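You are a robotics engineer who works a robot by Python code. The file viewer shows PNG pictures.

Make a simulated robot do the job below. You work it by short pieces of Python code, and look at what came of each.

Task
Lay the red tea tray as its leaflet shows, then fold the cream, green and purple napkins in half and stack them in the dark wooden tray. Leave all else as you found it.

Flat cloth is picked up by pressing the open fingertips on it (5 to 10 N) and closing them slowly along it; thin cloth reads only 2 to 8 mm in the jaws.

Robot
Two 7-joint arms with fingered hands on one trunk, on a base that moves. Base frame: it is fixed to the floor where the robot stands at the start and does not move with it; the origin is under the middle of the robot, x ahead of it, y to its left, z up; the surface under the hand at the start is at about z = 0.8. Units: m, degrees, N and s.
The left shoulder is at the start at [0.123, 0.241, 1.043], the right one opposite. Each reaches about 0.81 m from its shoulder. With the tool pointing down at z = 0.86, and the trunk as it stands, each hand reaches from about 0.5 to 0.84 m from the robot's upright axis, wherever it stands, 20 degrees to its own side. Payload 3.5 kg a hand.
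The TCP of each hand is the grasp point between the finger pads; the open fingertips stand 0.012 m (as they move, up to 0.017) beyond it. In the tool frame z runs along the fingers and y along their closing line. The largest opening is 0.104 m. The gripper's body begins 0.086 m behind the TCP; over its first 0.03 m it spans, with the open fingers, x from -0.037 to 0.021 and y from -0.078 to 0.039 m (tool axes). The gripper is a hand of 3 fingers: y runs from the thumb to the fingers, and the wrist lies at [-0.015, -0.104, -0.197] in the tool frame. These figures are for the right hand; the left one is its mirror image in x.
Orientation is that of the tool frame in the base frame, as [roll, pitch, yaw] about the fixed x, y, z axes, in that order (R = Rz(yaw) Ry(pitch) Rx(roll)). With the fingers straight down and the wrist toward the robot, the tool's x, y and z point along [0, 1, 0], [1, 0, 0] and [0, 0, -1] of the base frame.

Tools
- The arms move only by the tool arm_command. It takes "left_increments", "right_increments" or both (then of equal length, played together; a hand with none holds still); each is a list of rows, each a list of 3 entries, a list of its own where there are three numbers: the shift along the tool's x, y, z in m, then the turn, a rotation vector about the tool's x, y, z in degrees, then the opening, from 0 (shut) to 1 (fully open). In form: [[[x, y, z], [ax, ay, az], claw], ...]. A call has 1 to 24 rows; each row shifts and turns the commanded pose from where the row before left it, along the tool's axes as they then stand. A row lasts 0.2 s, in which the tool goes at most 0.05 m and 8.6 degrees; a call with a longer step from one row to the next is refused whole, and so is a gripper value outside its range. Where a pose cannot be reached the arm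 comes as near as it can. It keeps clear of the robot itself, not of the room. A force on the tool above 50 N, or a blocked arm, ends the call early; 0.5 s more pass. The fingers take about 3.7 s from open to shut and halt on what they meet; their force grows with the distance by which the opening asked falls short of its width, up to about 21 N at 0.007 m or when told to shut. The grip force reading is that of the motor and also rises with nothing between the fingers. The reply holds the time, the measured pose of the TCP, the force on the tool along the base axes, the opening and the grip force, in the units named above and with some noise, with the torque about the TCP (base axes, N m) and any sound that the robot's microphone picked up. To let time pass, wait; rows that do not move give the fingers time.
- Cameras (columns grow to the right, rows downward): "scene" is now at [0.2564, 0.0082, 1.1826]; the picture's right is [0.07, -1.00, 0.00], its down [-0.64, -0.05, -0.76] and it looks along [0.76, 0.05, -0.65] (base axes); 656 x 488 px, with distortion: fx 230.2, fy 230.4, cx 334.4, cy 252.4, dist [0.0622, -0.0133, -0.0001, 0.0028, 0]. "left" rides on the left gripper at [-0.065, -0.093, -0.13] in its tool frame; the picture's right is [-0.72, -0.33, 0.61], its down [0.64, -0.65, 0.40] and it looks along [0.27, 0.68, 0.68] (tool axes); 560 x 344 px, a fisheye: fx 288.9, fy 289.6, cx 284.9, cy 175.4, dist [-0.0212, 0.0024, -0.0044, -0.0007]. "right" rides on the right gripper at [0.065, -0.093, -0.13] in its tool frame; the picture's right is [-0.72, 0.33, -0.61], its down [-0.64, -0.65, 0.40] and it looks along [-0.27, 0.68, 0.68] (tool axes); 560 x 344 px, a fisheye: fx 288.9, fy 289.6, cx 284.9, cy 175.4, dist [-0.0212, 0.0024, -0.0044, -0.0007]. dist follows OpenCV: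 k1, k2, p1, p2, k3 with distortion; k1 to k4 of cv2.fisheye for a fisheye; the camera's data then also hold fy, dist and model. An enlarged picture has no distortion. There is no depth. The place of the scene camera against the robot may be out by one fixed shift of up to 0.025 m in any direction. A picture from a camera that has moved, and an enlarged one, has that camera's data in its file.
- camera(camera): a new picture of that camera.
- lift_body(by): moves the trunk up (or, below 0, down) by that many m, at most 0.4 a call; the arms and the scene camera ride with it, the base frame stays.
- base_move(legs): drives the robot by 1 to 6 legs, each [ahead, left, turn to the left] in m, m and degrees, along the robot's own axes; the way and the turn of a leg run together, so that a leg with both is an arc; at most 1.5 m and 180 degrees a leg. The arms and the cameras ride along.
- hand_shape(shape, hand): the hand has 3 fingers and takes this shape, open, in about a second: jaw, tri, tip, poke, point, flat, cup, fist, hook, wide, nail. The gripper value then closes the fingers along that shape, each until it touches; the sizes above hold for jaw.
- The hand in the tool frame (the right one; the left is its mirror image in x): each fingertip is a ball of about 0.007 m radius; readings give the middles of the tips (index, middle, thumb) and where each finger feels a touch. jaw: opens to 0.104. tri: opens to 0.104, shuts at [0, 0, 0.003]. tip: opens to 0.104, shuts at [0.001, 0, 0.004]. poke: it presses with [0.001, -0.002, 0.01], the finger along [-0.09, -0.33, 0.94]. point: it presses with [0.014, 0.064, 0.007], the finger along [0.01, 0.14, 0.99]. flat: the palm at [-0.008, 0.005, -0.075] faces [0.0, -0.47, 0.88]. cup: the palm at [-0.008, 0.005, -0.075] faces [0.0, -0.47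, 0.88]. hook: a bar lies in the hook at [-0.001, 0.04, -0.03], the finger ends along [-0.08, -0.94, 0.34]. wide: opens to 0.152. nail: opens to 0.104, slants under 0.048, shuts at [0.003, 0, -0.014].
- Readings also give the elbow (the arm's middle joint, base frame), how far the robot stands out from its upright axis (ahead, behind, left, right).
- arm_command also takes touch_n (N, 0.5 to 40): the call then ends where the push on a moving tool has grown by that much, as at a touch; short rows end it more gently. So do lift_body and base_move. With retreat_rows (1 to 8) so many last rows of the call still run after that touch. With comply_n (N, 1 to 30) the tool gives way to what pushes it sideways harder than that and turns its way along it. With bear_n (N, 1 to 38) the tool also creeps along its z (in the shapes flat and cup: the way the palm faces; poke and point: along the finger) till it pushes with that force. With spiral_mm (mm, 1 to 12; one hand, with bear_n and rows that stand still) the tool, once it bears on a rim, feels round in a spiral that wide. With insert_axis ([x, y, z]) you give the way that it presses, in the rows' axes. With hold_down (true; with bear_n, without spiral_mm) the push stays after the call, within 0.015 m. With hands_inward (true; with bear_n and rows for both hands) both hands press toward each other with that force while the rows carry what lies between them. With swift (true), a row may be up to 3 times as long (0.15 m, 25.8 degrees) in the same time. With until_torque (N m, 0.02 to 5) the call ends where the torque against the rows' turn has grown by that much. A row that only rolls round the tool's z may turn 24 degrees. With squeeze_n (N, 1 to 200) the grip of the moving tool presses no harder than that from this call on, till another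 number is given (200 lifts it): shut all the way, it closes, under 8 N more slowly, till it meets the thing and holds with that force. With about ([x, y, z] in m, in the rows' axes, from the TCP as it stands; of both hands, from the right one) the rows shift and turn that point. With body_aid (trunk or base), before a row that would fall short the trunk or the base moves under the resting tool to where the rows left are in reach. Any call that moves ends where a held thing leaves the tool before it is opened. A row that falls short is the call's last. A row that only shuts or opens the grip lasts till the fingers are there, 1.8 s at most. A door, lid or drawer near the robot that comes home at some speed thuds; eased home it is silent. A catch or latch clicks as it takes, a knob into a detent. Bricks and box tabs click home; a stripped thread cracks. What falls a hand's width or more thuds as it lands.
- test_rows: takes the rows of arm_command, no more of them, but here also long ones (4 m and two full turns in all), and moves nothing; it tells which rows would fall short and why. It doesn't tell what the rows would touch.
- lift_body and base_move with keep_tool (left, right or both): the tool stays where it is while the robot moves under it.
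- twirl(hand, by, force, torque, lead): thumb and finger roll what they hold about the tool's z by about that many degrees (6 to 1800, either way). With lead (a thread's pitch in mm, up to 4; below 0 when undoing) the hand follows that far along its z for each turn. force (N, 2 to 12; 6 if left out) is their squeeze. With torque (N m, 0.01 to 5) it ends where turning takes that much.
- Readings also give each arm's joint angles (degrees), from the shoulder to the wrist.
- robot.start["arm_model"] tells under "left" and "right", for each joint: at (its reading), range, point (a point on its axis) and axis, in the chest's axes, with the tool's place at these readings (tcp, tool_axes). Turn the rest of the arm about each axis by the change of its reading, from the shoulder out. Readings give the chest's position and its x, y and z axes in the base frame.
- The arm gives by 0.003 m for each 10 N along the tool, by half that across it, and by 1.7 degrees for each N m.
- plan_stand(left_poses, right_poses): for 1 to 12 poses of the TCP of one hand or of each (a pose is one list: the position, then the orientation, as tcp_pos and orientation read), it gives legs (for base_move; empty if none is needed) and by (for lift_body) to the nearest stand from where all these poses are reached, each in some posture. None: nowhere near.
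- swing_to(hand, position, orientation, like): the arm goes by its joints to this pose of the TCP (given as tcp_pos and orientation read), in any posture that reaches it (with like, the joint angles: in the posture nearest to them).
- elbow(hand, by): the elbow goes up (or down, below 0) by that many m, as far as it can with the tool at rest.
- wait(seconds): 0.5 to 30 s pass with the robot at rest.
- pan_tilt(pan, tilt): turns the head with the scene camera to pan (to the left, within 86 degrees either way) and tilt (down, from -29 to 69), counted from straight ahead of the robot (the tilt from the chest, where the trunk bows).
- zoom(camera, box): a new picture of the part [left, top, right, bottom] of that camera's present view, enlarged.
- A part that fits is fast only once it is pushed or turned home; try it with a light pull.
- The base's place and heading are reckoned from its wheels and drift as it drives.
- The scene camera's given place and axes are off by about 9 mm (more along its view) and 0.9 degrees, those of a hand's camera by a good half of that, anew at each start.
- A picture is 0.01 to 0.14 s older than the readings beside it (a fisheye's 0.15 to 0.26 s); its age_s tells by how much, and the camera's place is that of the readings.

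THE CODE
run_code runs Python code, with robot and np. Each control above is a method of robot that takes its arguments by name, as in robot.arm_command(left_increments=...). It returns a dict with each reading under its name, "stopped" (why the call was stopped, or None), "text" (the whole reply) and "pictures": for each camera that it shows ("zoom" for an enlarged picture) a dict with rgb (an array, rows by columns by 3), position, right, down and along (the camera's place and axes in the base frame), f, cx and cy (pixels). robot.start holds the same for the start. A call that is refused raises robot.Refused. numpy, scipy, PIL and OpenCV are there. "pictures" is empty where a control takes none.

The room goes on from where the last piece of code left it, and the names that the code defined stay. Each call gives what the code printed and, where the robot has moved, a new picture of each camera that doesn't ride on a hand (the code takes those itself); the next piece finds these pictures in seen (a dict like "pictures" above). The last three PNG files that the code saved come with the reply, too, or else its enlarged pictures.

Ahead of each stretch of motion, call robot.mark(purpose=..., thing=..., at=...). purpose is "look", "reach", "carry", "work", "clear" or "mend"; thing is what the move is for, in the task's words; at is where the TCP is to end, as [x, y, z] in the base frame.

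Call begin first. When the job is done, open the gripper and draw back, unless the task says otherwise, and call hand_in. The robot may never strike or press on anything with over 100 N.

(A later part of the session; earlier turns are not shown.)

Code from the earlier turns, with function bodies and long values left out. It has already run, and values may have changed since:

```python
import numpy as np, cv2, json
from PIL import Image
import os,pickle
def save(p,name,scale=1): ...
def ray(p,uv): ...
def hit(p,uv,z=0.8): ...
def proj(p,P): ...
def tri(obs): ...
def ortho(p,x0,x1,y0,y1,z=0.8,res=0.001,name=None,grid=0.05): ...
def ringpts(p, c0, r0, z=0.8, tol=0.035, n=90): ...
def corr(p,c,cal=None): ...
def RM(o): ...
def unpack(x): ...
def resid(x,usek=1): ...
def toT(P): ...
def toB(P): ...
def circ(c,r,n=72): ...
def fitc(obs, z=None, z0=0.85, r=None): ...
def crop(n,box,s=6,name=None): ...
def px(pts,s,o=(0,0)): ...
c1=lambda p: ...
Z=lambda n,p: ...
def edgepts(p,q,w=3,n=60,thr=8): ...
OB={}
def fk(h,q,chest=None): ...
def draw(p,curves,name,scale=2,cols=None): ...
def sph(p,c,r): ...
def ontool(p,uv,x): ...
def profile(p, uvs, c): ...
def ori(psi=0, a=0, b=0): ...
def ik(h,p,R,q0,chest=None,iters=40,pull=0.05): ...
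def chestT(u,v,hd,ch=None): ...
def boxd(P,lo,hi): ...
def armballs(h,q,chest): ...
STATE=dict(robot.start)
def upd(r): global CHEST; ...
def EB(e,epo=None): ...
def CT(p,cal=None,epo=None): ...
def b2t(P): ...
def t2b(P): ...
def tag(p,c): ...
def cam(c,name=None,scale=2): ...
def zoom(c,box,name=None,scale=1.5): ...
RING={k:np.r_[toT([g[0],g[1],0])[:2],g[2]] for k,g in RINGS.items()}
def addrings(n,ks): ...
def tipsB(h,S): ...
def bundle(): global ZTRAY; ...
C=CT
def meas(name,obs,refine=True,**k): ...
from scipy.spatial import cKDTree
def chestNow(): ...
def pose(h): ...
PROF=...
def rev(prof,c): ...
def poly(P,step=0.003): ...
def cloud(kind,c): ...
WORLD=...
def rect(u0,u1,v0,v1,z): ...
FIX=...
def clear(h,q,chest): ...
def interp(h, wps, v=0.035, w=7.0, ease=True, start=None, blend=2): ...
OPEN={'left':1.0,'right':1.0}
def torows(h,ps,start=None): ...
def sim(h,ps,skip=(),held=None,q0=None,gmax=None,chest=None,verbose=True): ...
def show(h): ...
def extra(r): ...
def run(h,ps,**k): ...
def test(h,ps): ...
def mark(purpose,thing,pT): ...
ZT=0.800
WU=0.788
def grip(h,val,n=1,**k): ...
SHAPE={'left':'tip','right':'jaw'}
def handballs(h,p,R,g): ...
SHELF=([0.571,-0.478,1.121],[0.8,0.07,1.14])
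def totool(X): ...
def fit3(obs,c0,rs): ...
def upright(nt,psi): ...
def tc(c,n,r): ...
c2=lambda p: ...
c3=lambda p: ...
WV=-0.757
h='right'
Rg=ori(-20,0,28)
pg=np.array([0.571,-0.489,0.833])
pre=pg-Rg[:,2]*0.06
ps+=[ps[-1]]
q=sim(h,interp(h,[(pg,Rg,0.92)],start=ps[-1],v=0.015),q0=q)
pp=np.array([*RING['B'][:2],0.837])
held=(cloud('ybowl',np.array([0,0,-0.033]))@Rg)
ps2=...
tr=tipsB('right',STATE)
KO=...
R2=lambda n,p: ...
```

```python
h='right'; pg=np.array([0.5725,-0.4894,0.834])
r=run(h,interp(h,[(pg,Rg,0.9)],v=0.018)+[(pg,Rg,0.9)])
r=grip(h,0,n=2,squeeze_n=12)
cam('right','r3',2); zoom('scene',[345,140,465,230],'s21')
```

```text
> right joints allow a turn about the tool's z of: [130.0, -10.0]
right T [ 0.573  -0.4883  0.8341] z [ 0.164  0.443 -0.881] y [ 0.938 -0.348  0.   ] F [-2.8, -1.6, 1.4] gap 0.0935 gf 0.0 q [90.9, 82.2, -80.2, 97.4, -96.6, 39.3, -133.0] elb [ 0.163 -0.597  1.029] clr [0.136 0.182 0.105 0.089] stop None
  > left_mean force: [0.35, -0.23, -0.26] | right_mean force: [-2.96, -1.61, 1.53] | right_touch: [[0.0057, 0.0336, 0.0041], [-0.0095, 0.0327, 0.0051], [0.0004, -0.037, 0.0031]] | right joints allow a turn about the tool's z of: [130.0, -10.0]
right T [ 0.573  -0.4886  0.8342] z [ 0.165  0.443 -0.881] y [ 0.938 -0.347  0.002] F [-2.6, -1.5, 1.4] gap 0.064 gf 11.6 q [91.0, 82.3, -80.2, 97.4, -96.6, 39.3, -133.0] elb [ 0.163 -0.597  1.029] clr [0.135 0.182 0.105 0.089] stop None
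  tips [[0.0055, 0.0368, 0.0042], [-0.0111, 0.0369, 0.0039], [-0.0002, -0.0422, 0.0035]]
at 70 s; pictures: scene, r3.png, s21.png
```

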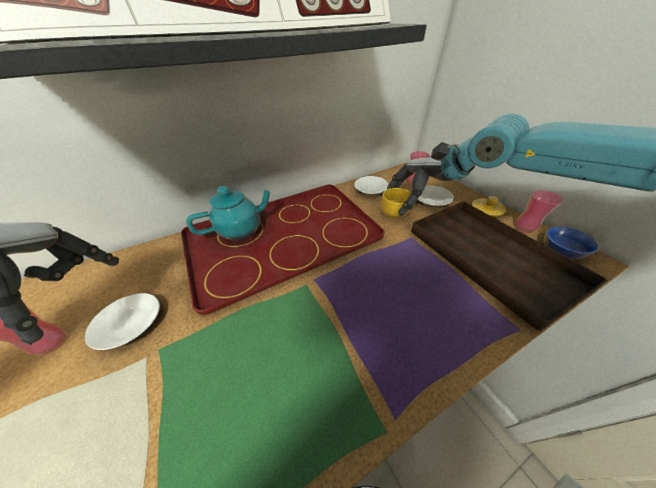

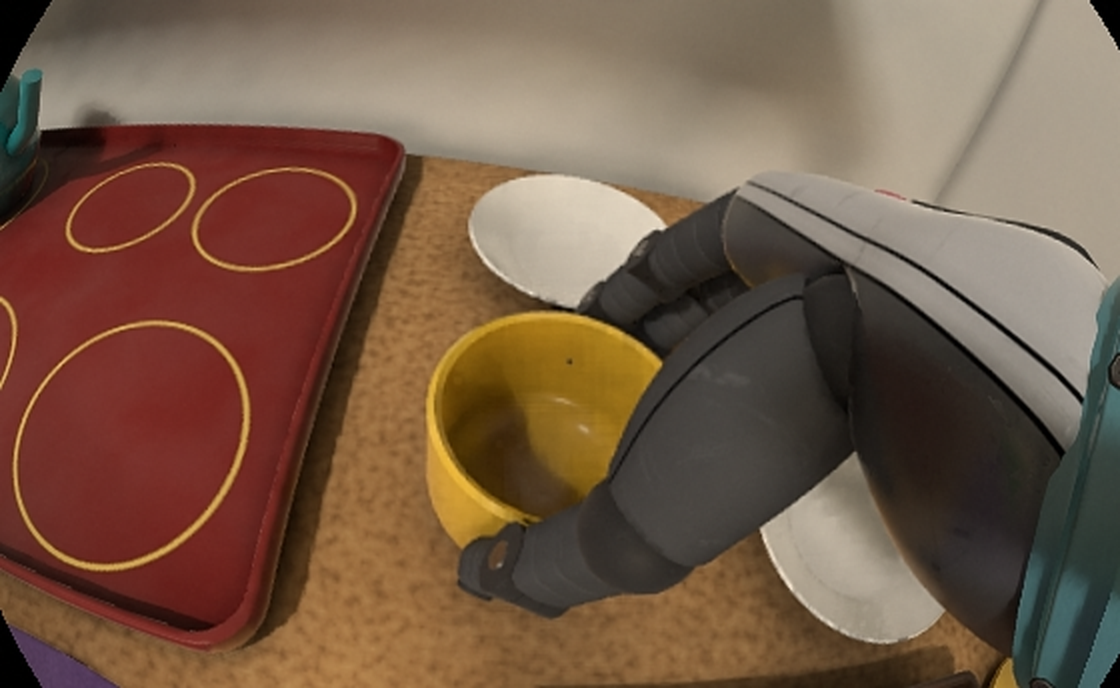

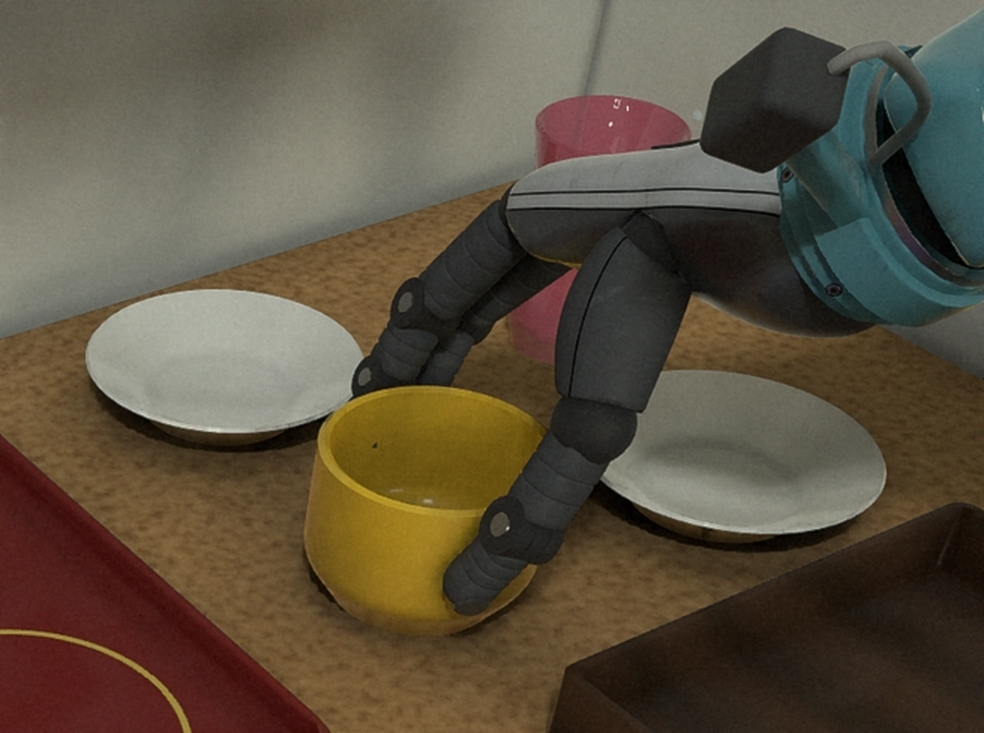

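```python
p0,R0h=pose(h); PGRAB=p0.copy(); off=np.array([0.5722,-0.4888])-p0[:2]
pp=np.r_[RING['B'][:2]-off,p0[2]+0.004]
mark('carry','yellow bowl',pp)
ps=interp(h,[(p0+[0,0,0.036],Rg,0,0.018),(pp+[-0.012,-0.045,0.032],Rg,0),(pp+[0,0,0.01],Rg,0,0.015)],v=0.035,blend=3); ps+=[ps[-1]]
sim(h,ps,skip=('ybowl',),held=held)
r=run(h,ps)
cam('right','r4',2); zoom('scene',[245,165,365,255],'s22')
```

```text
right 15 rows; ikerr 0.0000 q_end [  98   42  -82   83 -122   53 -102] qmin [  91   42  -82   83 -122   40 -134] qmax [  99   83  -77   98  -96   54 -102] 
   {'held-redrim': (0.0222, 5), 'held-pot': (0.0227, 13), 'table': (0.0252, 0), 'held-saucer3': (0.0361, 0), 'held-saucer2': (0.0367, 0), 'shelf': (0.0372, 8)}
  > right_touch: [[0.0043, 0.0322, 0.0045], [-0.0099, 0.0326, 0.0051], [0.0006, -0.0368, 0.0025]] | right joints allow a turn about the tool's z of: [80.0, -30.0]
right T [ 0.7003 -0.2608  0.8492] z [ 0.16   0.445 -0.881] y [ 0.941 -0.339  0.   ] F [-2.4, -1.6, 0.1] gap 0.064 gf 12.2 q [100.0, 42.6, -84.6, 83.2, -120.5, 51.4, -101.0] elb [ 0.336 -0.485  1.017] clr [0.04  0.054 0.217 0.104] stop None
at 73 s; pictures: scene, r4.png, s22.png
```

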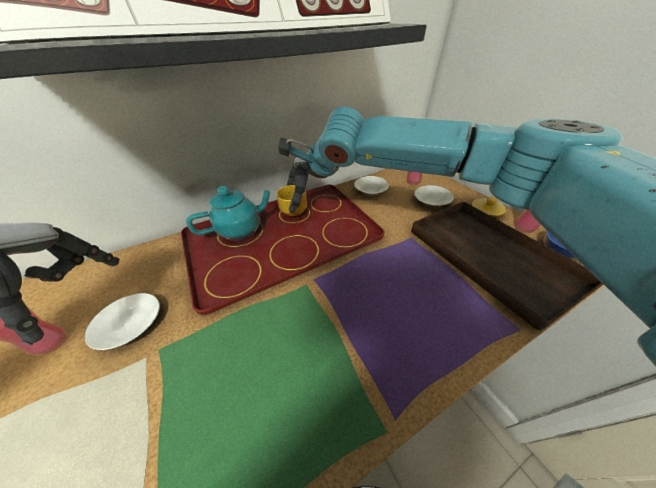

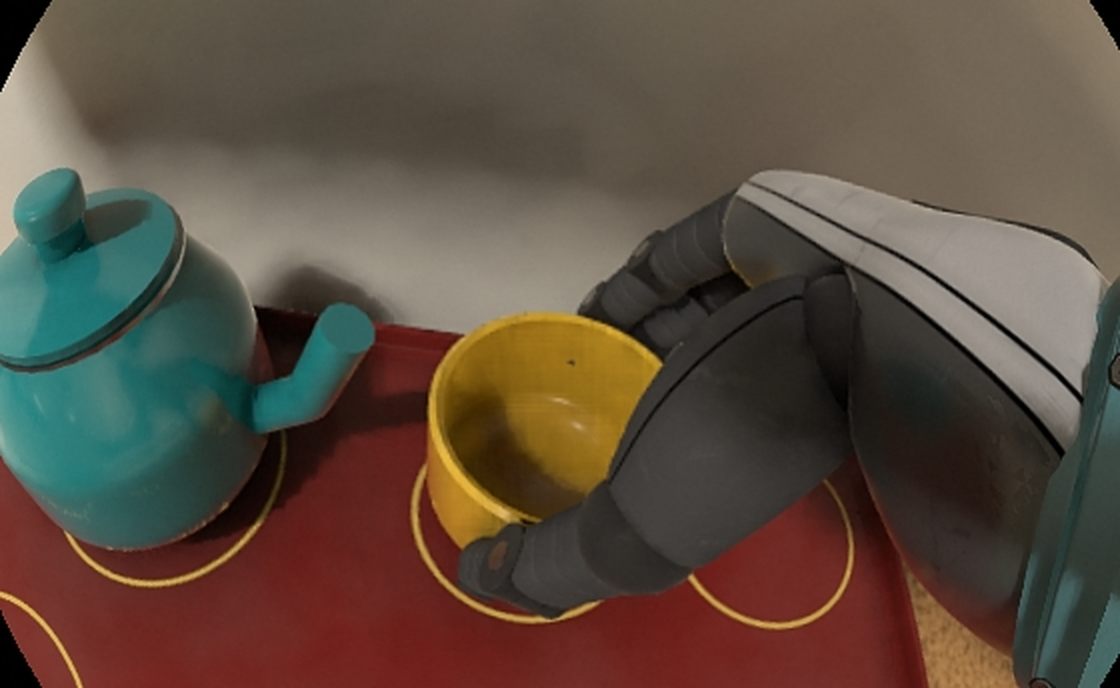

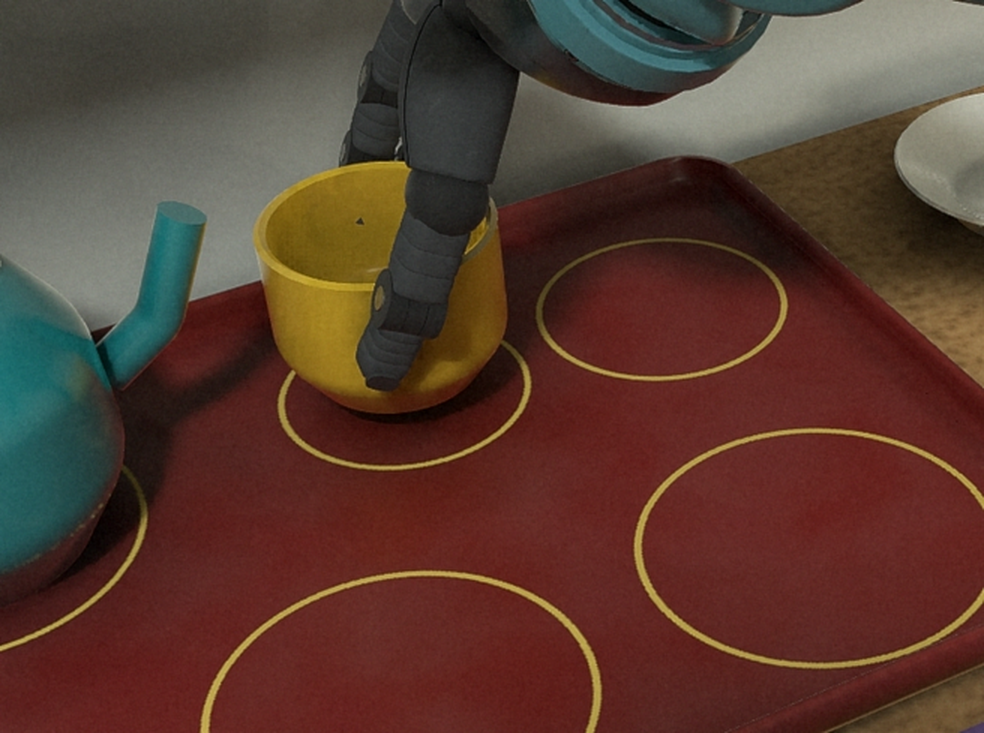

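```python
q,e=fitc([R2('r4',[(427,410),(455,340),(540,312),(620,332),(655,355),(450,475),(500,515)]),Z('s22',[(253,238),(375,161),(300,181),(330,290),(498,212)])],z0=0.863); print(q,e,RING['B'])
p0,R0h=pose(h); d=np.clip(RING['B'][:2]-q[:2],-0.004,0.004)
r=run(h,interp(h,[(p0+np.r_[d,-0.004],None,0),(p0+np.r_[d,-0.018],None,0)],v=0.004,blend=1),touch_n=3); print(pose(h)[0]-PGRAB)
def evalpose(h,p,R,g,skip=(),q0=None,shape=None):
    old=SHAPE[h]; SHAPE[h]=shape or old
    ch=chestNow(); q,ep,er=ik(h,np.array(p),R,STATE[h+'_joint angles'] if q0 is None else q0,ch,iters=40,pull=0.02)
    A,ra=armballs(h,q,ch); Hh,rh=handballs(h,np.array(p),R,g); P=np.r_[A,Hh]; r_=np.r_[ra,rh]; SHAPE[h]=old
    d={'shelf':min(clear(h,q,ch)[0],(boxd(Hh,*SHELF)-rh).min()),'bw':(WU-P[:,0]-r_).min(),'rw':(P[:,1]-WV-r_).min(),'tab':(P[:,2]-r_-ZT).min()}
    for n,(k,c) in WORLD.items():
        if n not in skip and np.linalg.norm(np.array(c)-p)<0.3: d[n]=(cKDTree(cloud(k,np.array(c))).query(P)[0]-r_).min()
    for n,c in FIX.items(): d[n]=(cKDTree(c).query(P)[0]-r_).min()
    return str(np.round(q).astype(int))+' err %.3f '%(ep+er*0.003)+str({k:round(float(v),3) for k,v in sorted(d.items(),key=lambda a:a[1])[:3]})
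WORLD['ybowl']=('ybowl',[*RING['B'][:2],0.804])
for psi,b in [(-110,28),(-130,28),(-150,28),(0,-35),(-20,-35),(-40,-35),(-60,-35)]: print('pick',psi,b,evalpose(h,[0.454,-0.686,0.83],ori(psi,0,b),0.04,skip=('ylid',),shape='tip'))
for psi,b in [(-20,28),(-40,28),(-60,28),(0,-40),(-20,-40),(20,-40)]: print('place',psi,b,evalpose(h,[0.70,-0.261,0.888],ori(psi,0,b),0.04,skip=('ylid',),shape='tip'))
```

```text
[ 0.6998 -0.2612  0.8646  0.036 ] 0.0004239765826056232 [ 0.7001 -0.2614  0.0391]
  > right_touch: [[0.0053, 0.0326, 0.0027], [-0.0095, 0.0326, 0.0046], [0.0013, -0.0365, 0.0032]] | right joints allow a turn about the tool's z of: [80.0, -30.0] | stopped in row 5 (right hand): the force on the tool changed by as much as was asked; the commanded pose now lies on the row's line, as far along as the tool got
right T [ 0.7002 -0.261   0.838 ] z [ 0.162  0.446 -0.88 ] y [ 0.941 -0.339  0.002] F [-2.9, -1.2, 1.7] gap 0.0638 gf 11.2 q [98.7, 42.5, -84.9, 83.0, -121.6, 50.3, -100.5] elb [ 0.335 -0.484  1.012] clr [0.047 0.054 0.218 0.092] stop stopped in row 5 (right hand): the force on the tool changed by as much as was asked; the commanded pose now lies on the row's line, as far along as the tool got
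[0.1273 0.2277 0.0038]
pick -110 28 [  91   91  -83  108 -137   87  -39] err 0.000 {'glass2': -0.003, 'woodrim': 0.016, 'tab': 0.02}
pick -130 28 [  93   81  -83   99 -134  103  -25] err 0.000 {'glass2': -0.003, 'tab': 0.02, 'woodrim': 0.02}
pick -150 28 [  96   72  -85   85 -128  114  -13] err 0.000 {'glass2': 0.01, 'tab': 0.02, 'woodrim': 0.025}
pick 0 -35 [ 100  100  -93  109 -136   53 -163] err 0.000 {'tab': 0.02, 'glass2': 0.028, 'woodrim': 0.031}
pick -20 -35 [ 104   91  -96  107 -142   72 -144] err 0.000 {'tab': 0.02, 'woodrim': 0.026, 'glass2': 0.036}
pick -40 -35 [ 108   82  -99   99 -140   88 -130] err 0.000 {'tab': 0.02, 'woodrim': 0.021, 'glass2': 0.042}
pick -60 -35 [ 110   72 -103   86 -134   99 -119] err 0.000 {'woodrim': 0.017, 'tab': 0.02, 'rw': 0.038}
place -20 28 [ 104   43  -84   83 -117   55 -103] err 0.000 {'shelf': 0.014, 'ybowl': 0.026, 'pot': 0.039}
place -40 28 [ 106   39  -86   88 -130   70  -75] err 0.000 {'shelf': 0.017, 'ybowl': 0.026, 'pot': 0.03}
place -60 28 [ 107   31  -88   85 -134   86  -56] err 0.000 {'shelf': 0.016, 'pot': 0.021, 'ybowl': 0.026}
place 0 -40 [ 117   11 -109   63 -126   83 -137] err 0.000 {'shelf': -0.006, 'ybowl': 0.026, 'bw': 0.036}
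place -20 -40 [ 112   -6 -109   28 -123   90 -139] err 0.000 {'shelf': -0.023, 'bw': 0.016, 'ybowl': 0.026}
place 20 -40 [ 119   23 -108   80 -130   71 -145] err 0.000 {'shelf': 0.021, 'pot': 0.025, 'ybowl': 0.026}
at 75 s; pictures: scene
```

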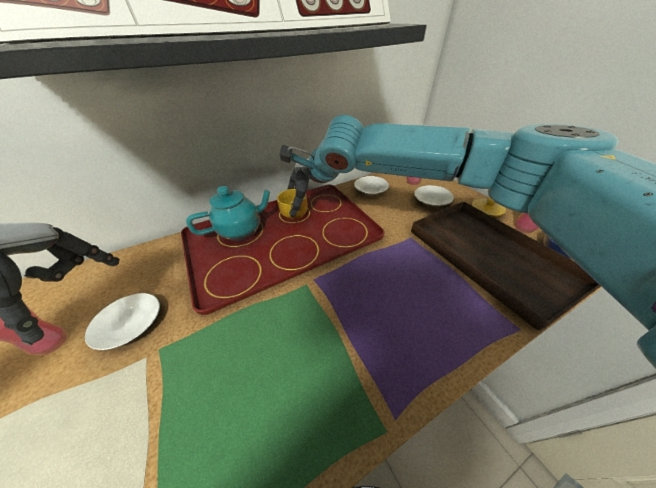

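```python
for psi,b in [(25,-40),(35,-40),(30,-45),(40,-45)]: print('place',psi,b,evalpose(h,[0.70,-0.261,0.888],ori(psi,0,b),0.04,skip=('ylid',),shape='tip'))
p0,R0h=pose(h)
mid=np.array([0.60,-0.40,0.915]); 
mark('clear','yellow bowl',mid)
r=grip(h,0.86)
ps=interp(h,[(p0-R0h[:,2]*0.04,None,0.86,0.02),(np.array([0.665,-0.32,0.885]),None,0.86),(mid,ori(-20,0,10),1.0)],v=0.035,blend=2)
sim(h,ps); r=run(h,ps)
Rg=ori(-20,0,-42); pg=np.array([0.454,-0.686,0.829]); pre=pg+[0,0,0.022]-Rg[:,2]*0.025
mark('reach','yellow lid',pg)
r=upd(robot.hand_shape(shape='tip',hand=h)); SHAPE[h]='tip'; OPEN[h]=1
zoom('scene',[245,165,365,255],'s23')
ps=interp(h,[(np.array([0.475,-0.62,0.90]),ori(-20,0,-36),0.55),(pre,Rg,0.45,0.02)],v=0.04,blend=3); ps+=[ps[-1]]
q=sim(h,ps); sim(h,interp(h,[(pg,Rg,0.40)],start=ps[-1],v=0.01),q0=q); test(h,ps)
```

```text
place 25 -40 [ 119   26 -108   83 -131   68 -148] err 0.000 {'shelf': 0.022, 'pot': 0.022, 'ybowl': 0.026}
place 35 -40 [ 119   31 -107   87 -131   60 -155] err 0.000 {'pot': 0.017, 'shelf': 0.024, 'ybowl': 0.027}
place 30 -45 [ 119   27 -110   87 -135   66 -149] err 0.000 {'pot': 0.016, 'ybowl': 0.027, 'shelf': 0.035}
place 40 -45 [ 119   32 -109   91 -136   57 -156] err 0.000 {'pot': 0.011, 'ybowl': 0.027, 'shelf': 0.038}
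  > left_mean force: [-0.23, -0.07, -0.34] | right_mean force: [-2.68, -1.47, 1.57] | right joints allow a turn about the tool's z of: [80.0, -30.0]
right T [ 0.7002 -0.261   0.8379] z [ 0.161  0.446 -0.88 ] y [ 0.941 -0.339 -0.   ] F [-2.8, -1.3, 1.3] gap 0.0895 gf 0.0 q [98.7, 42.5, -84.9, 82.9, -121.5, 50.3, -100.6] elb [ 0.335 -0.484  1.012] clr [0.046 0.054 0.218 0.092] stop None
  tips [[0.0063, 0.0517, 0.0042], [-0.011, 0.0515, 0.004], [0.0, -0.0534, 0.0038]]
right 8 rows; ikerr 0.0000 q_end [ 112   64  -85  102 -113   73 -116] qmin [ 100   43  -85   84 -120   51 -116] qmax [ 112   64  -83  102 -113   73 -101] 
   {'ybowl': (0.0055, 0), 'redrim': (0.0232, 0), 'shelf': (0.0232, 4), 'backwall': (0.0313, 0), 'table': (0.0313, 0)}
  > right joints allow a turn about the tool's z of: [120.0, -40.0]
right T [ 0.5994 -0.4001  0.9152] z [ 0.061  0.162 -0.985] y [ 0.939 -0.345  0.002] F [-1.2, -0.3, -0.1] gap 0.0986 gf 0.1 q [110.5, 63.9, -82.9, 102.4, -113.9, 73.3, -115.8] elb [ 0.253 -0.56   1.057] clr [0.036 0.145 0.142 0.181] stop None
right 13 rows; ikerr 0.0000 q_end [ 108   88  -94  111 -145   84 -147] qmin [ 108   65  -95  103 -145   75 -147] qmax [ 115   88  -83  113 -114   90 -117] 
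   {'ylid': (0.0347, 12), 'shelf': (0.0387, 0)}
right 6 rows; ikerr 0.0000 q_end [ 101   89  -95  108 -148   77 -143] qmin [ 101   88  -95  108 -148   77 -147] qmax [ 107   89  -94  110 -145   83 -143] 
   {'ylid': (0.008, 5), 'table': (0.0193, 5), 'woodrim': (0.0229, 5), 'glass2': (0.0348, 5)}
every row is in reach
right fingertips at the last pose, as now bent (base frame): [[0.747, -0.429, 0.868], [0.684, -0.406, 0.912], [0.631, -0.436, 0.869]]
at 81 s; pictures: scene, s23.png
```

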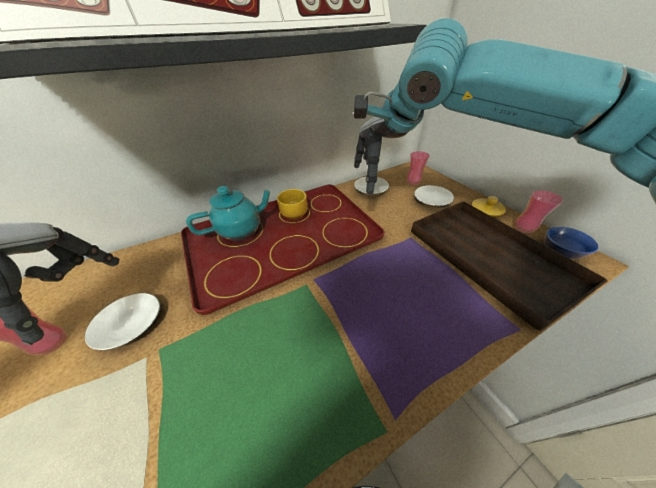

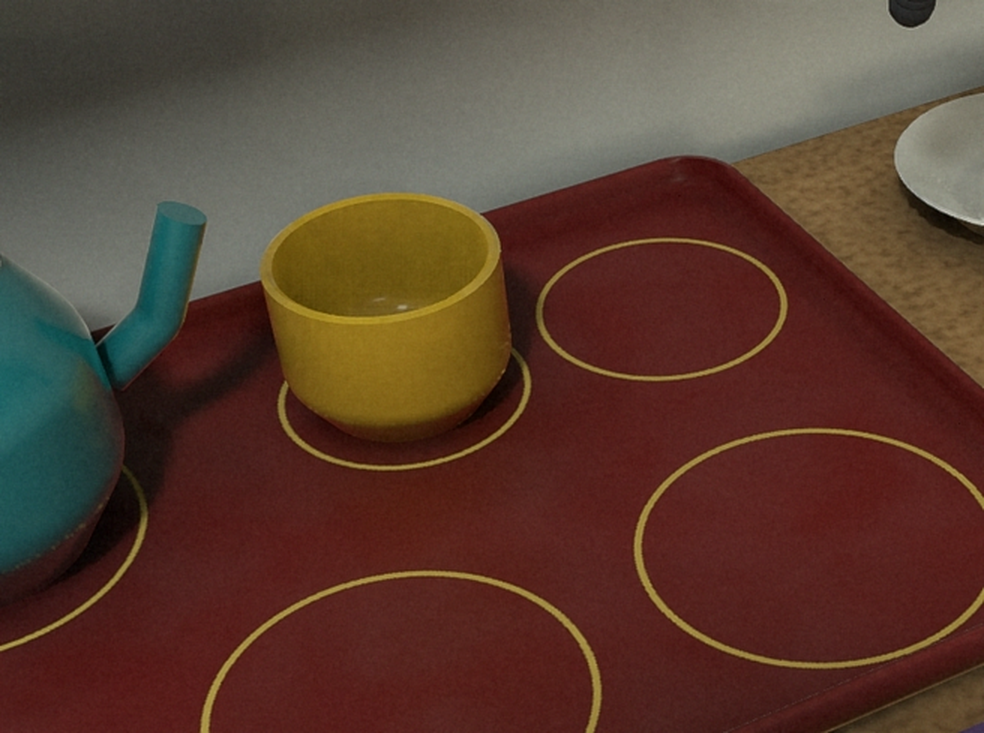

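```python
r=run(h,ps); print(STATE['right_fingertips'])
cam('right','r5',2); zoom('right',[170,170,340,330],'r5z'); zoom('scene',[430,140,550,235],'s24')
```

```text
> right joints allow a turn about the tool's z of: [60.0, -20.0]
right T [ 0.4606 -0.6711  0.871 ] z [-0.232 -0.632 -0.74 ] y [ 0.94  -0.341 -0.004] F [0.9, 2.4, -2.3] gap 0.046 gf 0.1 q [105.5, 87.6, -91.7, 110.2, -144.8, 84.0, -147.7] elb [ 0.137 -0.602  1.041] clr [0.144 0.254 0.1   0.104] stop None
[[0.0001, 0.0297, 0.004], [-0.0089, -0.0043, -0.0462], [0.0, -0.0304, 0.0029]]
at 85 s; pictures: scene, r5.png, r5z.png, s24.png
```

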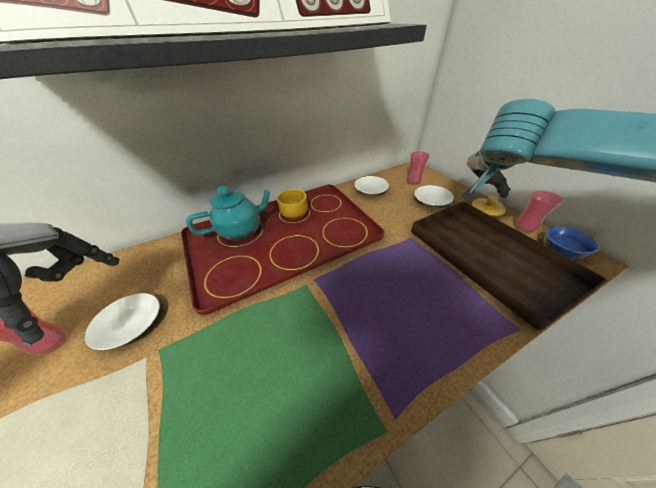

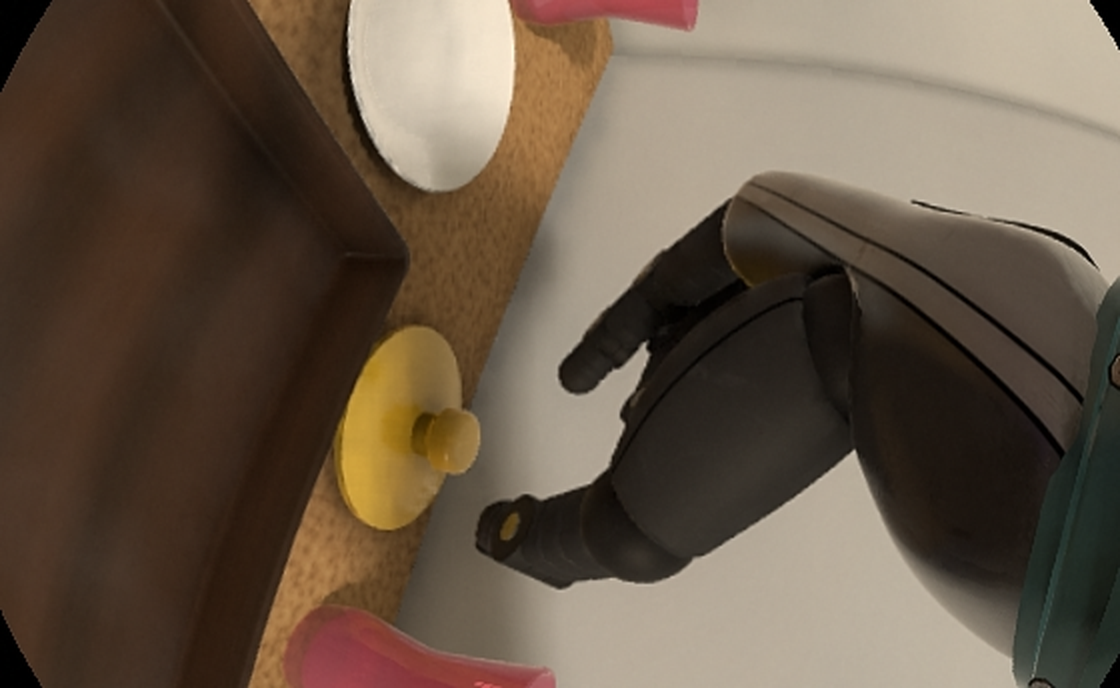

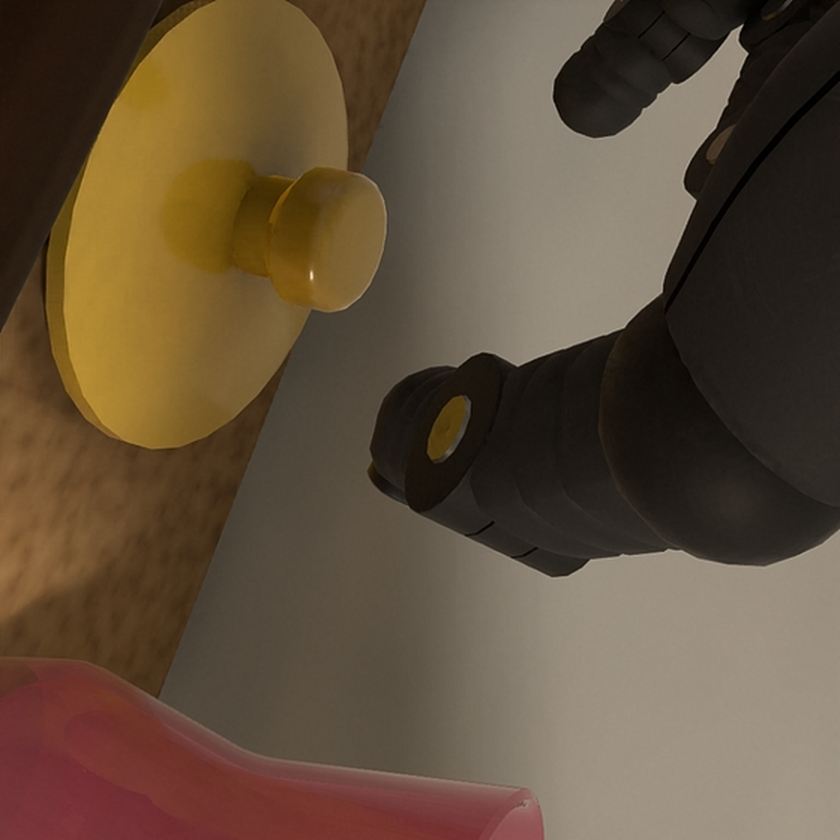

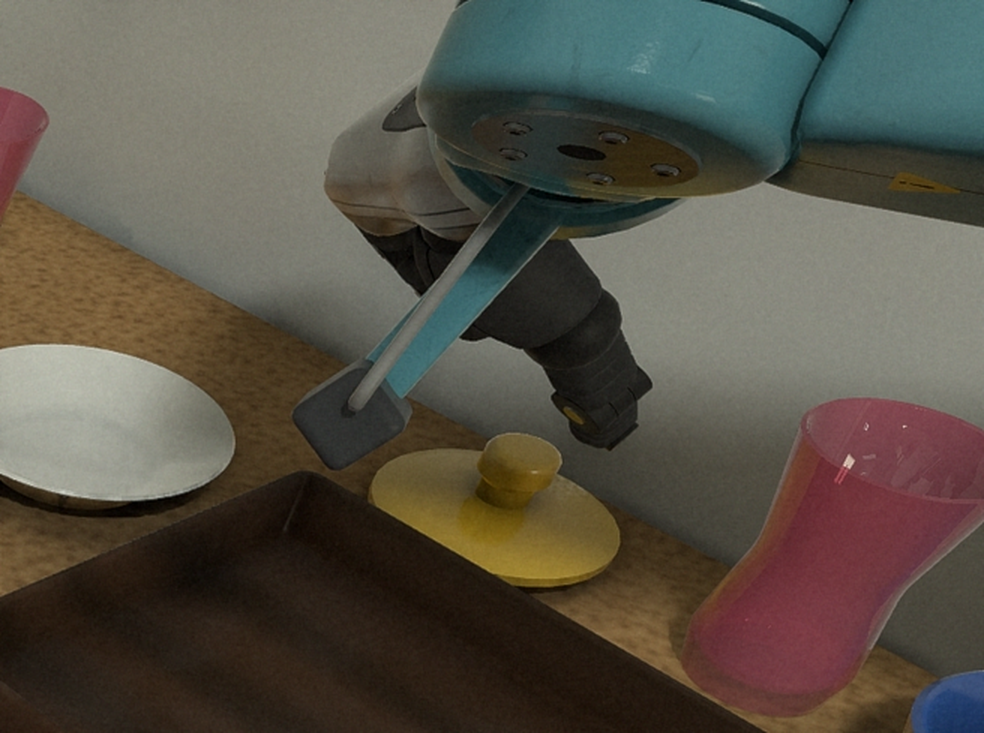

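```python
oy=[Z('r5z',[(64,300),(85,385),(120,438),(160,448),(215,430),(275,372),(348,150),(335,60),(295,5),(120,100),(80,190)]),Z('s24',[(371,492),(430,448),(620,537),(590,570),(530,580),(590,493)]),Z('s2b',[(138,298),(335,298),(270,251),(255,350),(175,260)]),c3([(455,700),(505,640),(470,655)])]
print(fitc(oy,z0=0.811))
for z in (0.808,0.811,0.814): print(z,[fitc([o],z=z)[0].round(4) for o in oy[:3]])
print('knob top centre',tri([(C('r5z'),px((348,232),1.5)),(C('s24'),px((524,452),1.5)),(C('s2b'),px((235,240),1.5))]))
p0,R0h=pose(h); print(proj(C('r5z'),b2t(tipsB(h,STATE)))*1.5, proj(C('s24'),b2t(tipsB(h,STATE)))*1.5)
q=fitc(oy,z0=0.811)[0]
draw(C('r5z'),[circ([q[0],q[1],z],r_) for z,r_ in [(q[2]+0.0225,0.0095),(q[2]+0.013,0.011),(q[2]+0.003,0.008),(q[2],q[3])]],'t1',1.5)
```

```text
(array([ 0.4609, -0.6985,  0.8052,  0.0382]), 0.001721684099369706)
0.808 [array([ 0.4604, -0.6961,  0.808 ,  0.0378]), array([ 0.4583, -0.6929,  0.808 ,  0.0374]), array([ 0.4562, -0.6922,  0.808 ,  0.037 ])]
0.811 [array([ 0.4593, -0.6916,  0.811 ,  0.0368]), array([ 0.4563, -0.688 ,  0.811 ,  0.037 ]), array([ 0.4539, -0.6875,  0.811 ,  0.0367])]
0.814 [array([ 0.4582, -0.6871,  0.814 ,  0.0358]), array([ 0.4542, -0.6832,  0.814 ,  0.0367]), array([ 0.4516, -0.6829,  0.814 ,  0.0363])]
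knob top centre (array([ 0.4658, -0.7111,  0.8206]), [0.0009683633970034779, 0.00035297612639754577, 0.0006350453356989862])
[[595.2174  93.693 ]
 [848.1011 189.8828]
 [439.8688 439.4123]] [[474.2075 314.5066]
 [526.0412 244.1827]
 [599.6106 413.1167]]
at 85 s; pictures: t1.png
```

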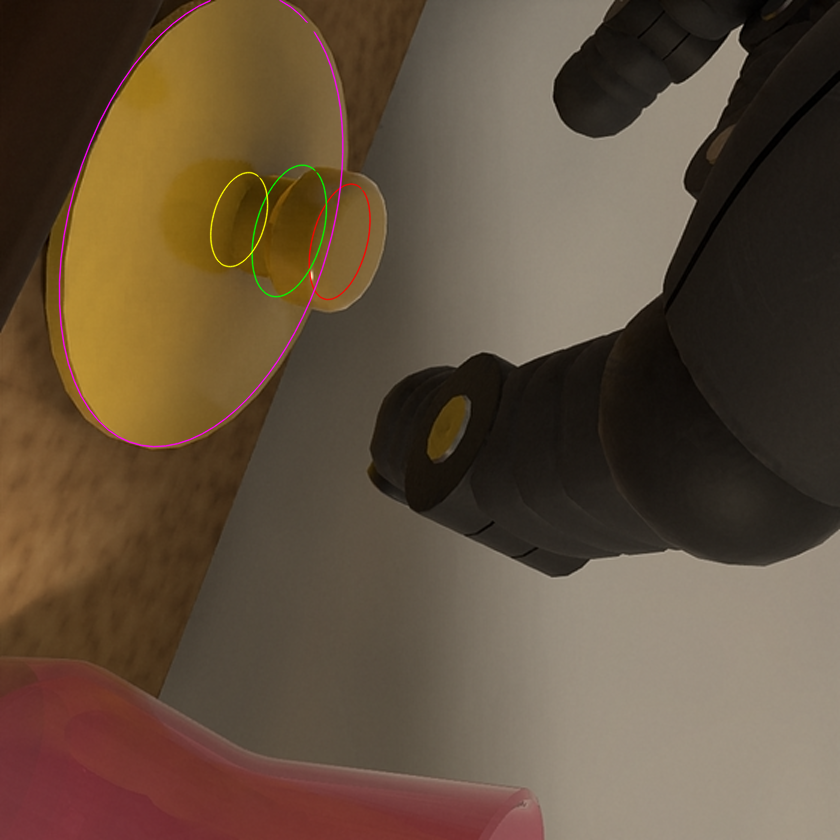

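```python
for n in ('r0','r2','r3'):
    for z,c in [(0.805,(0.4609,-0.6985)),(0.811,(0.458,-0.690))]:
        pass
ims=[]
for n,s in (('r0',8),('r2',8),('r3',8)):
    p=C(n); u=proj(p,[0.459,-0.68,0.81])[0]; draw(p,[circ([0.4609,-0.6985,0.805],0.0382),circ([0.458,-0.690,0.811],0.0367)],'tmp',s)
    im=Image.open('tmp.png'); ims.append(np.array(im.crop((int(u[0]*s-250),int(u[1]*s-350),int(u[0]*s+250),int(u[1]*s+250)))))
os.remove('tmp.png'); Image.fromarray(np.hstack(ims)).save('t1.png')
meas('saucer3',[Z('s19a',[(573,432),(886,468),(695,370),(760,536)]),R2('r2',[(645,595),(740,659),(833,570),(805,495),(805,630)]),R2('r5',[(348,45),(375,145),(440,192),(490,160),(515,60)])],refine=False)
print(fitc([R2('r5',[(348,45),(375,145),(440,192),(490,160),(515,60)])],z=0.816))
```

```text
saucer3    [ 0.5602 -0.6076  0.8189] r 0.0488 e 0.0019 | manual [ 0.5602 -0.6076  0.8189  0.0488]
(array([ 0.566 , -0.6104,  0.816 ,  0.0514]), 0.00021662523957452067)
at 85 s; pictures: t1.png
```

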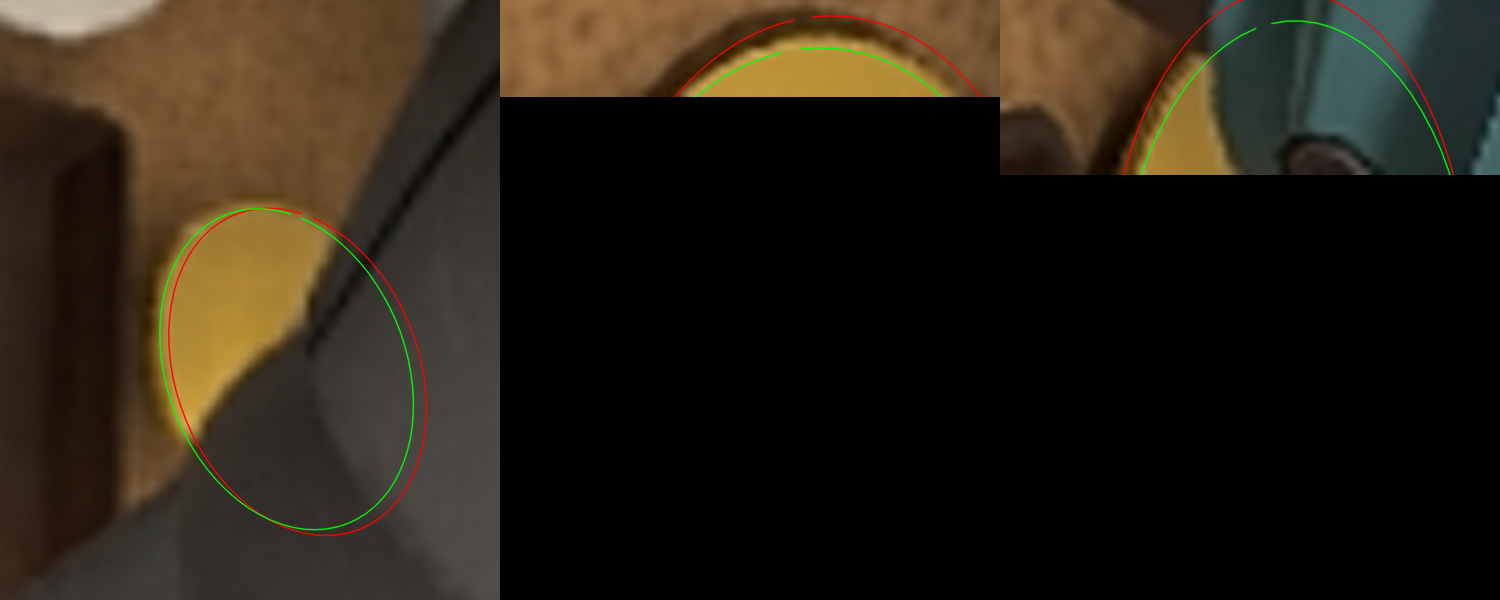

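```python
kn=np.array([0.4588,-0.690,0.829]); pg=kn-Rg[:,2]*0.003; WORLD['ylid']=('ylid',[kn[0],kn[1],ZT])
ps=interp(h,[(pg,Rg,0.40)],v=0.012); ps+=[ps[-1]]; sim(h,ps)
r=run(h,ps)
zoom('right',[200,130,370,300],'r6z'); zoom('scene',[430,150,550,235],'s25')
```

```text
right 6 rows; ikerr 0.0000 q_end [ 100   88  -93  107 -148   77 -144] qmin [ 100   88  -93  107 -148   77 -147] qmax [ 105   88  -92  110 -145   83 -144] 
   {'ylid': (0.0095, 3), 'table': (0.0215, 5), 'woodrim': (0.026, 4), 'glass2': (0.0399, 4)}
  > right joints allow a turn about the tool's z of: [160.0, -20.0]
right T [ 0.4592 -0.6876  0.8306] z [-0.228 -0.626 -0.745] y [ 0.94  -0.34  -0.001] F [1.6, 2.9, -2.3] gap 0.0416 gf 0.1 q [100.7, 88.0, -94.3, 106.9, -147.7, 76.8, -143.7] elb [ 0.134 -0.602  1.037] clr [0.171 0.256 0.091 0.065] stop None
at 87 s; pictures: scene, r6z.png, s25.png
```

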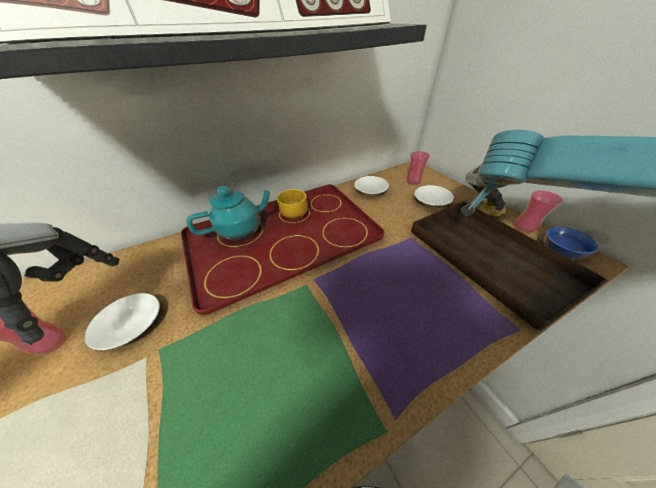

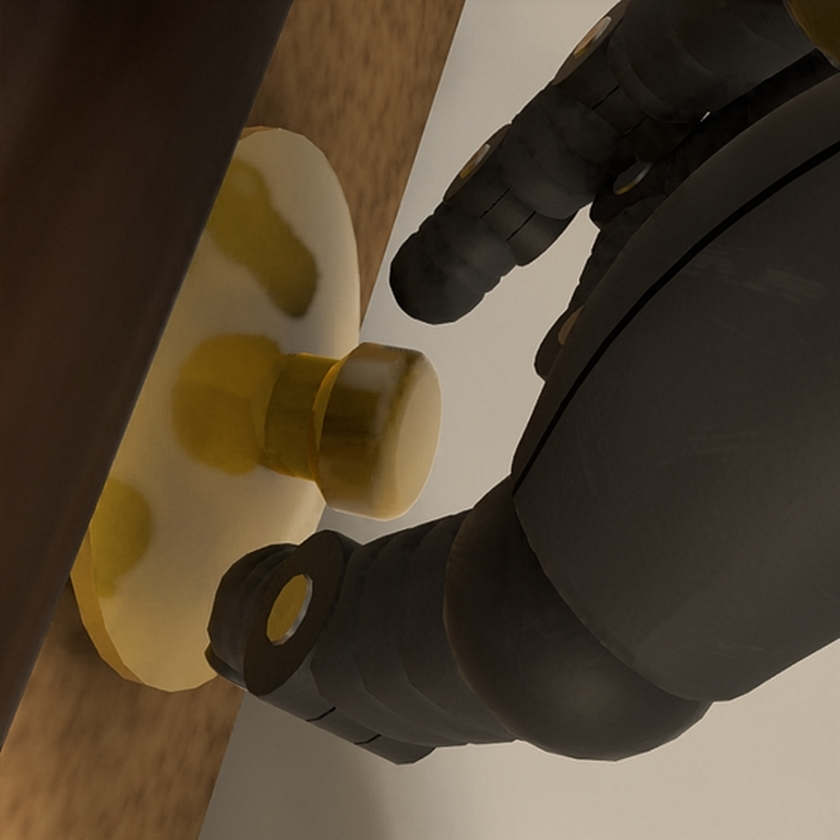

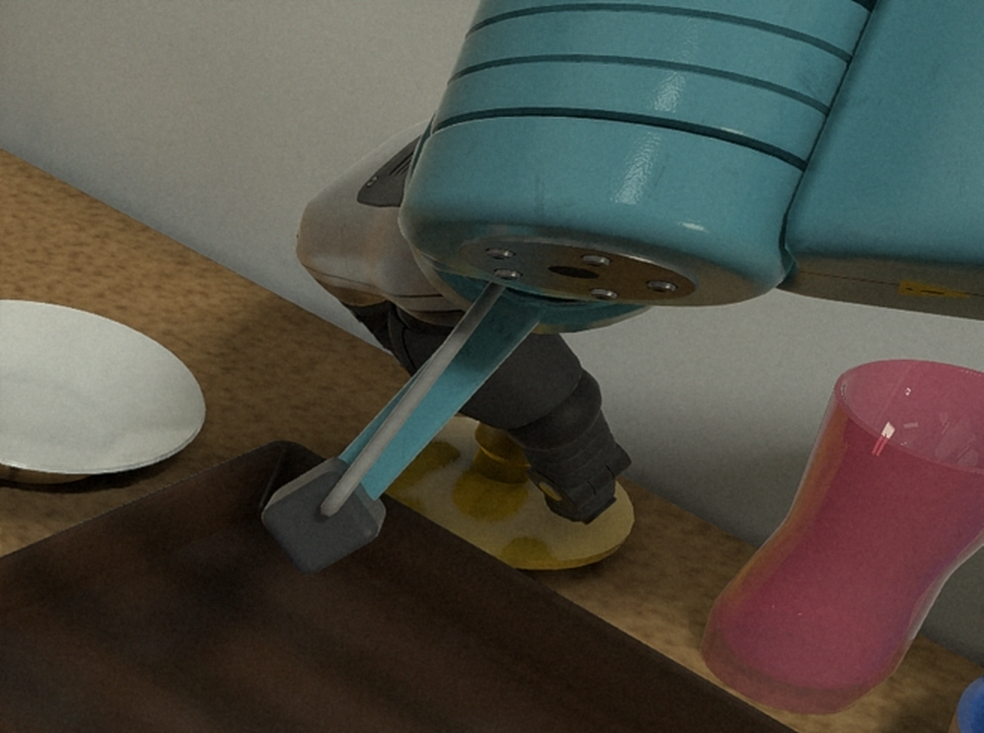

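```python
oy2=[oy[0],Z('r6z',[(90,530),(100,610),(135,672),(170,691),(215,678),(355,235),(330,165),(280,128),(245,135)])]
q,e=fitc(oy2,z0=0.811); print(q,e)
X,e=tri([(C('r5z'),px((329,240),1.5)),(C('r6z'),px((378,432),1.5))]); p0,R0h=pose(h); print(X,e,(X-p0)@R0h,STATE['right_fingertips'])
print(proj(C('r6z'),b2t(tipsB(h,STATE)))*1.5)
```

```text
[ 0.4597 -0.6938  0.8096  0.0373] 0.00028925201583583084
[ 0.4594 -0.6942  0.8281] [0.0001375519733073096, 0.0001375519733071857] [-0.0029  0.0024  0.0059] [[-0.0002, 0.0279, 0.0041], [-0.008, -0.0034, -0.049], [-0.0002, -0.0289, 0.0027]]
[[434.3206 278.5525]
 [721.9714 349.0941]
 [279.6358 623.1492]]
at 87 s; pictures: none, as the robot has not moved
```

```python
p1=p0+[0.0005,-0.0035,-0.0003]
r=run(h,[(p1,Rg,0.34),(p1,Rg,0),(p1,Rg,0)],squeeze_n=8); print(STATE['right_fingertips'])
zoom('right',[200,130,370,300],'r7z')
```

```text
> left_mean force: [0.22, -0.13, -0.43] | right_mean force: [1.32, 2.61, -2.14] | right_touch: [[0.0024, 0.0097, 0.0037], -, [0.0014, -0.0112, 0.0031]] | right joints allow a turn about the tool's z of: [70.0, -20.0]
right T [ 0.4602 -0.6913  0.8312] z [-0.222 -0.63  -0.744] y [ 0.94  -0.342  0.009] F [1.3, 2.6, -2.5] gap 0.0183 gf 6.8 q [100.6, 88.2, -94.3, 106.5, -148.2, 76.1, -143.6] elb [ 0.133 -0.603  1.037] clr [0.173 0.255 0.088 0.064] stop None
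[[0.0001, 0.0151, 0.0036], [-0.0085, -0.0027, -0.0534], [0.0004, -0.0162, 0.0033]]
at 89 s; pictures: scene, r7z.png
```

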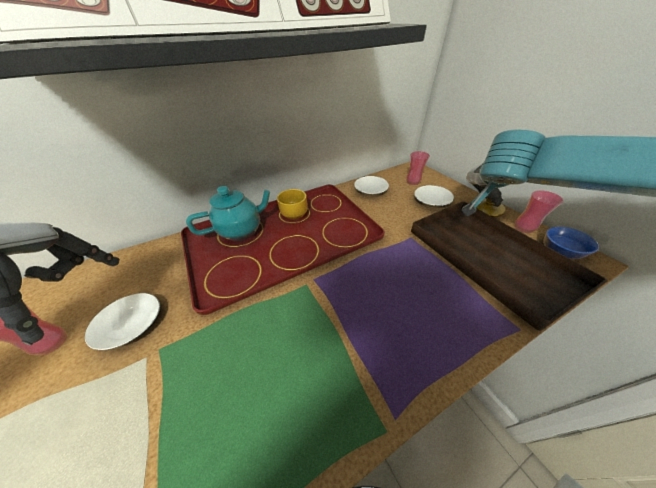

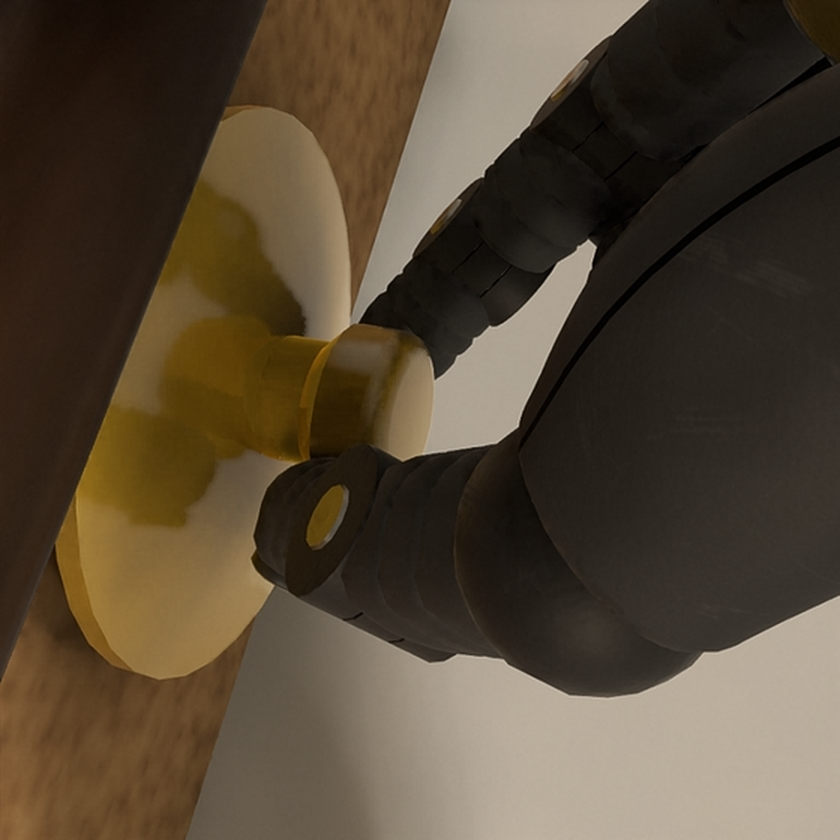

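```python
p0,R0h=pose(h); lt=(np.array([0.4596,-0.6936,0.8])-p0)@R0h
held=(cloud('ylid',np.zeros(3))@R0h)+lt; held=np.vstack([held,circ([0,0,0],0.03)@R0h+lt]); del WORLD['ylid']
Rp=ori(27,0,-42); SEAT=np.array([0.700,-0.2613,0.853]); pp=SEAT+[0,0,0.008]-Rp@lt
ps=interp(h,[(p0+[0,0,0.035],Rg,0,0.015),(np.array([0.51,-0.58,0.89]),ori(-8,0,-42),0),(pp+[-0.03,-0.06,0.002],Rp,0),(pp,Rp,0,0.015)],v=0.035,blend=3); ps+=[ps[-1]]
sim(h,ps,held=held); test(h,ps); print(pp)
```

```text
right 23 rows; ikerr 0.0000 q_end [ 116   27 -104   85 -135   70 -151] qmin [ 101   27 -104   85 -148   70 -154] qmax [ 116   89  -88  116 -135   88 -144] 
   {'held-ybowl': (0.0085, 19), 'held-woodrim': (0.0155, 3), 'held-pot': (0.0186, 22), 'pot': (0.0199, 22), 'shelf': (0.0229, 22), 'table': (0.0262, 0), 'held-saucer3': (0.0292, 4), 'ybowl': (0.0304, 18), 'woodrim': (0.0344, 0), 'held-glass2': (0.035, 0)}
every row is in reach
right fingertips at the last pose, as now bent (base frame): [[0.757, 0.051, 0.887], [0.72, 0.057, 0.936], [0.736, 0.028, 0.888]]
[ 0.6989 -0.2591  0.8922]
at 89 s; pictures: scene
```

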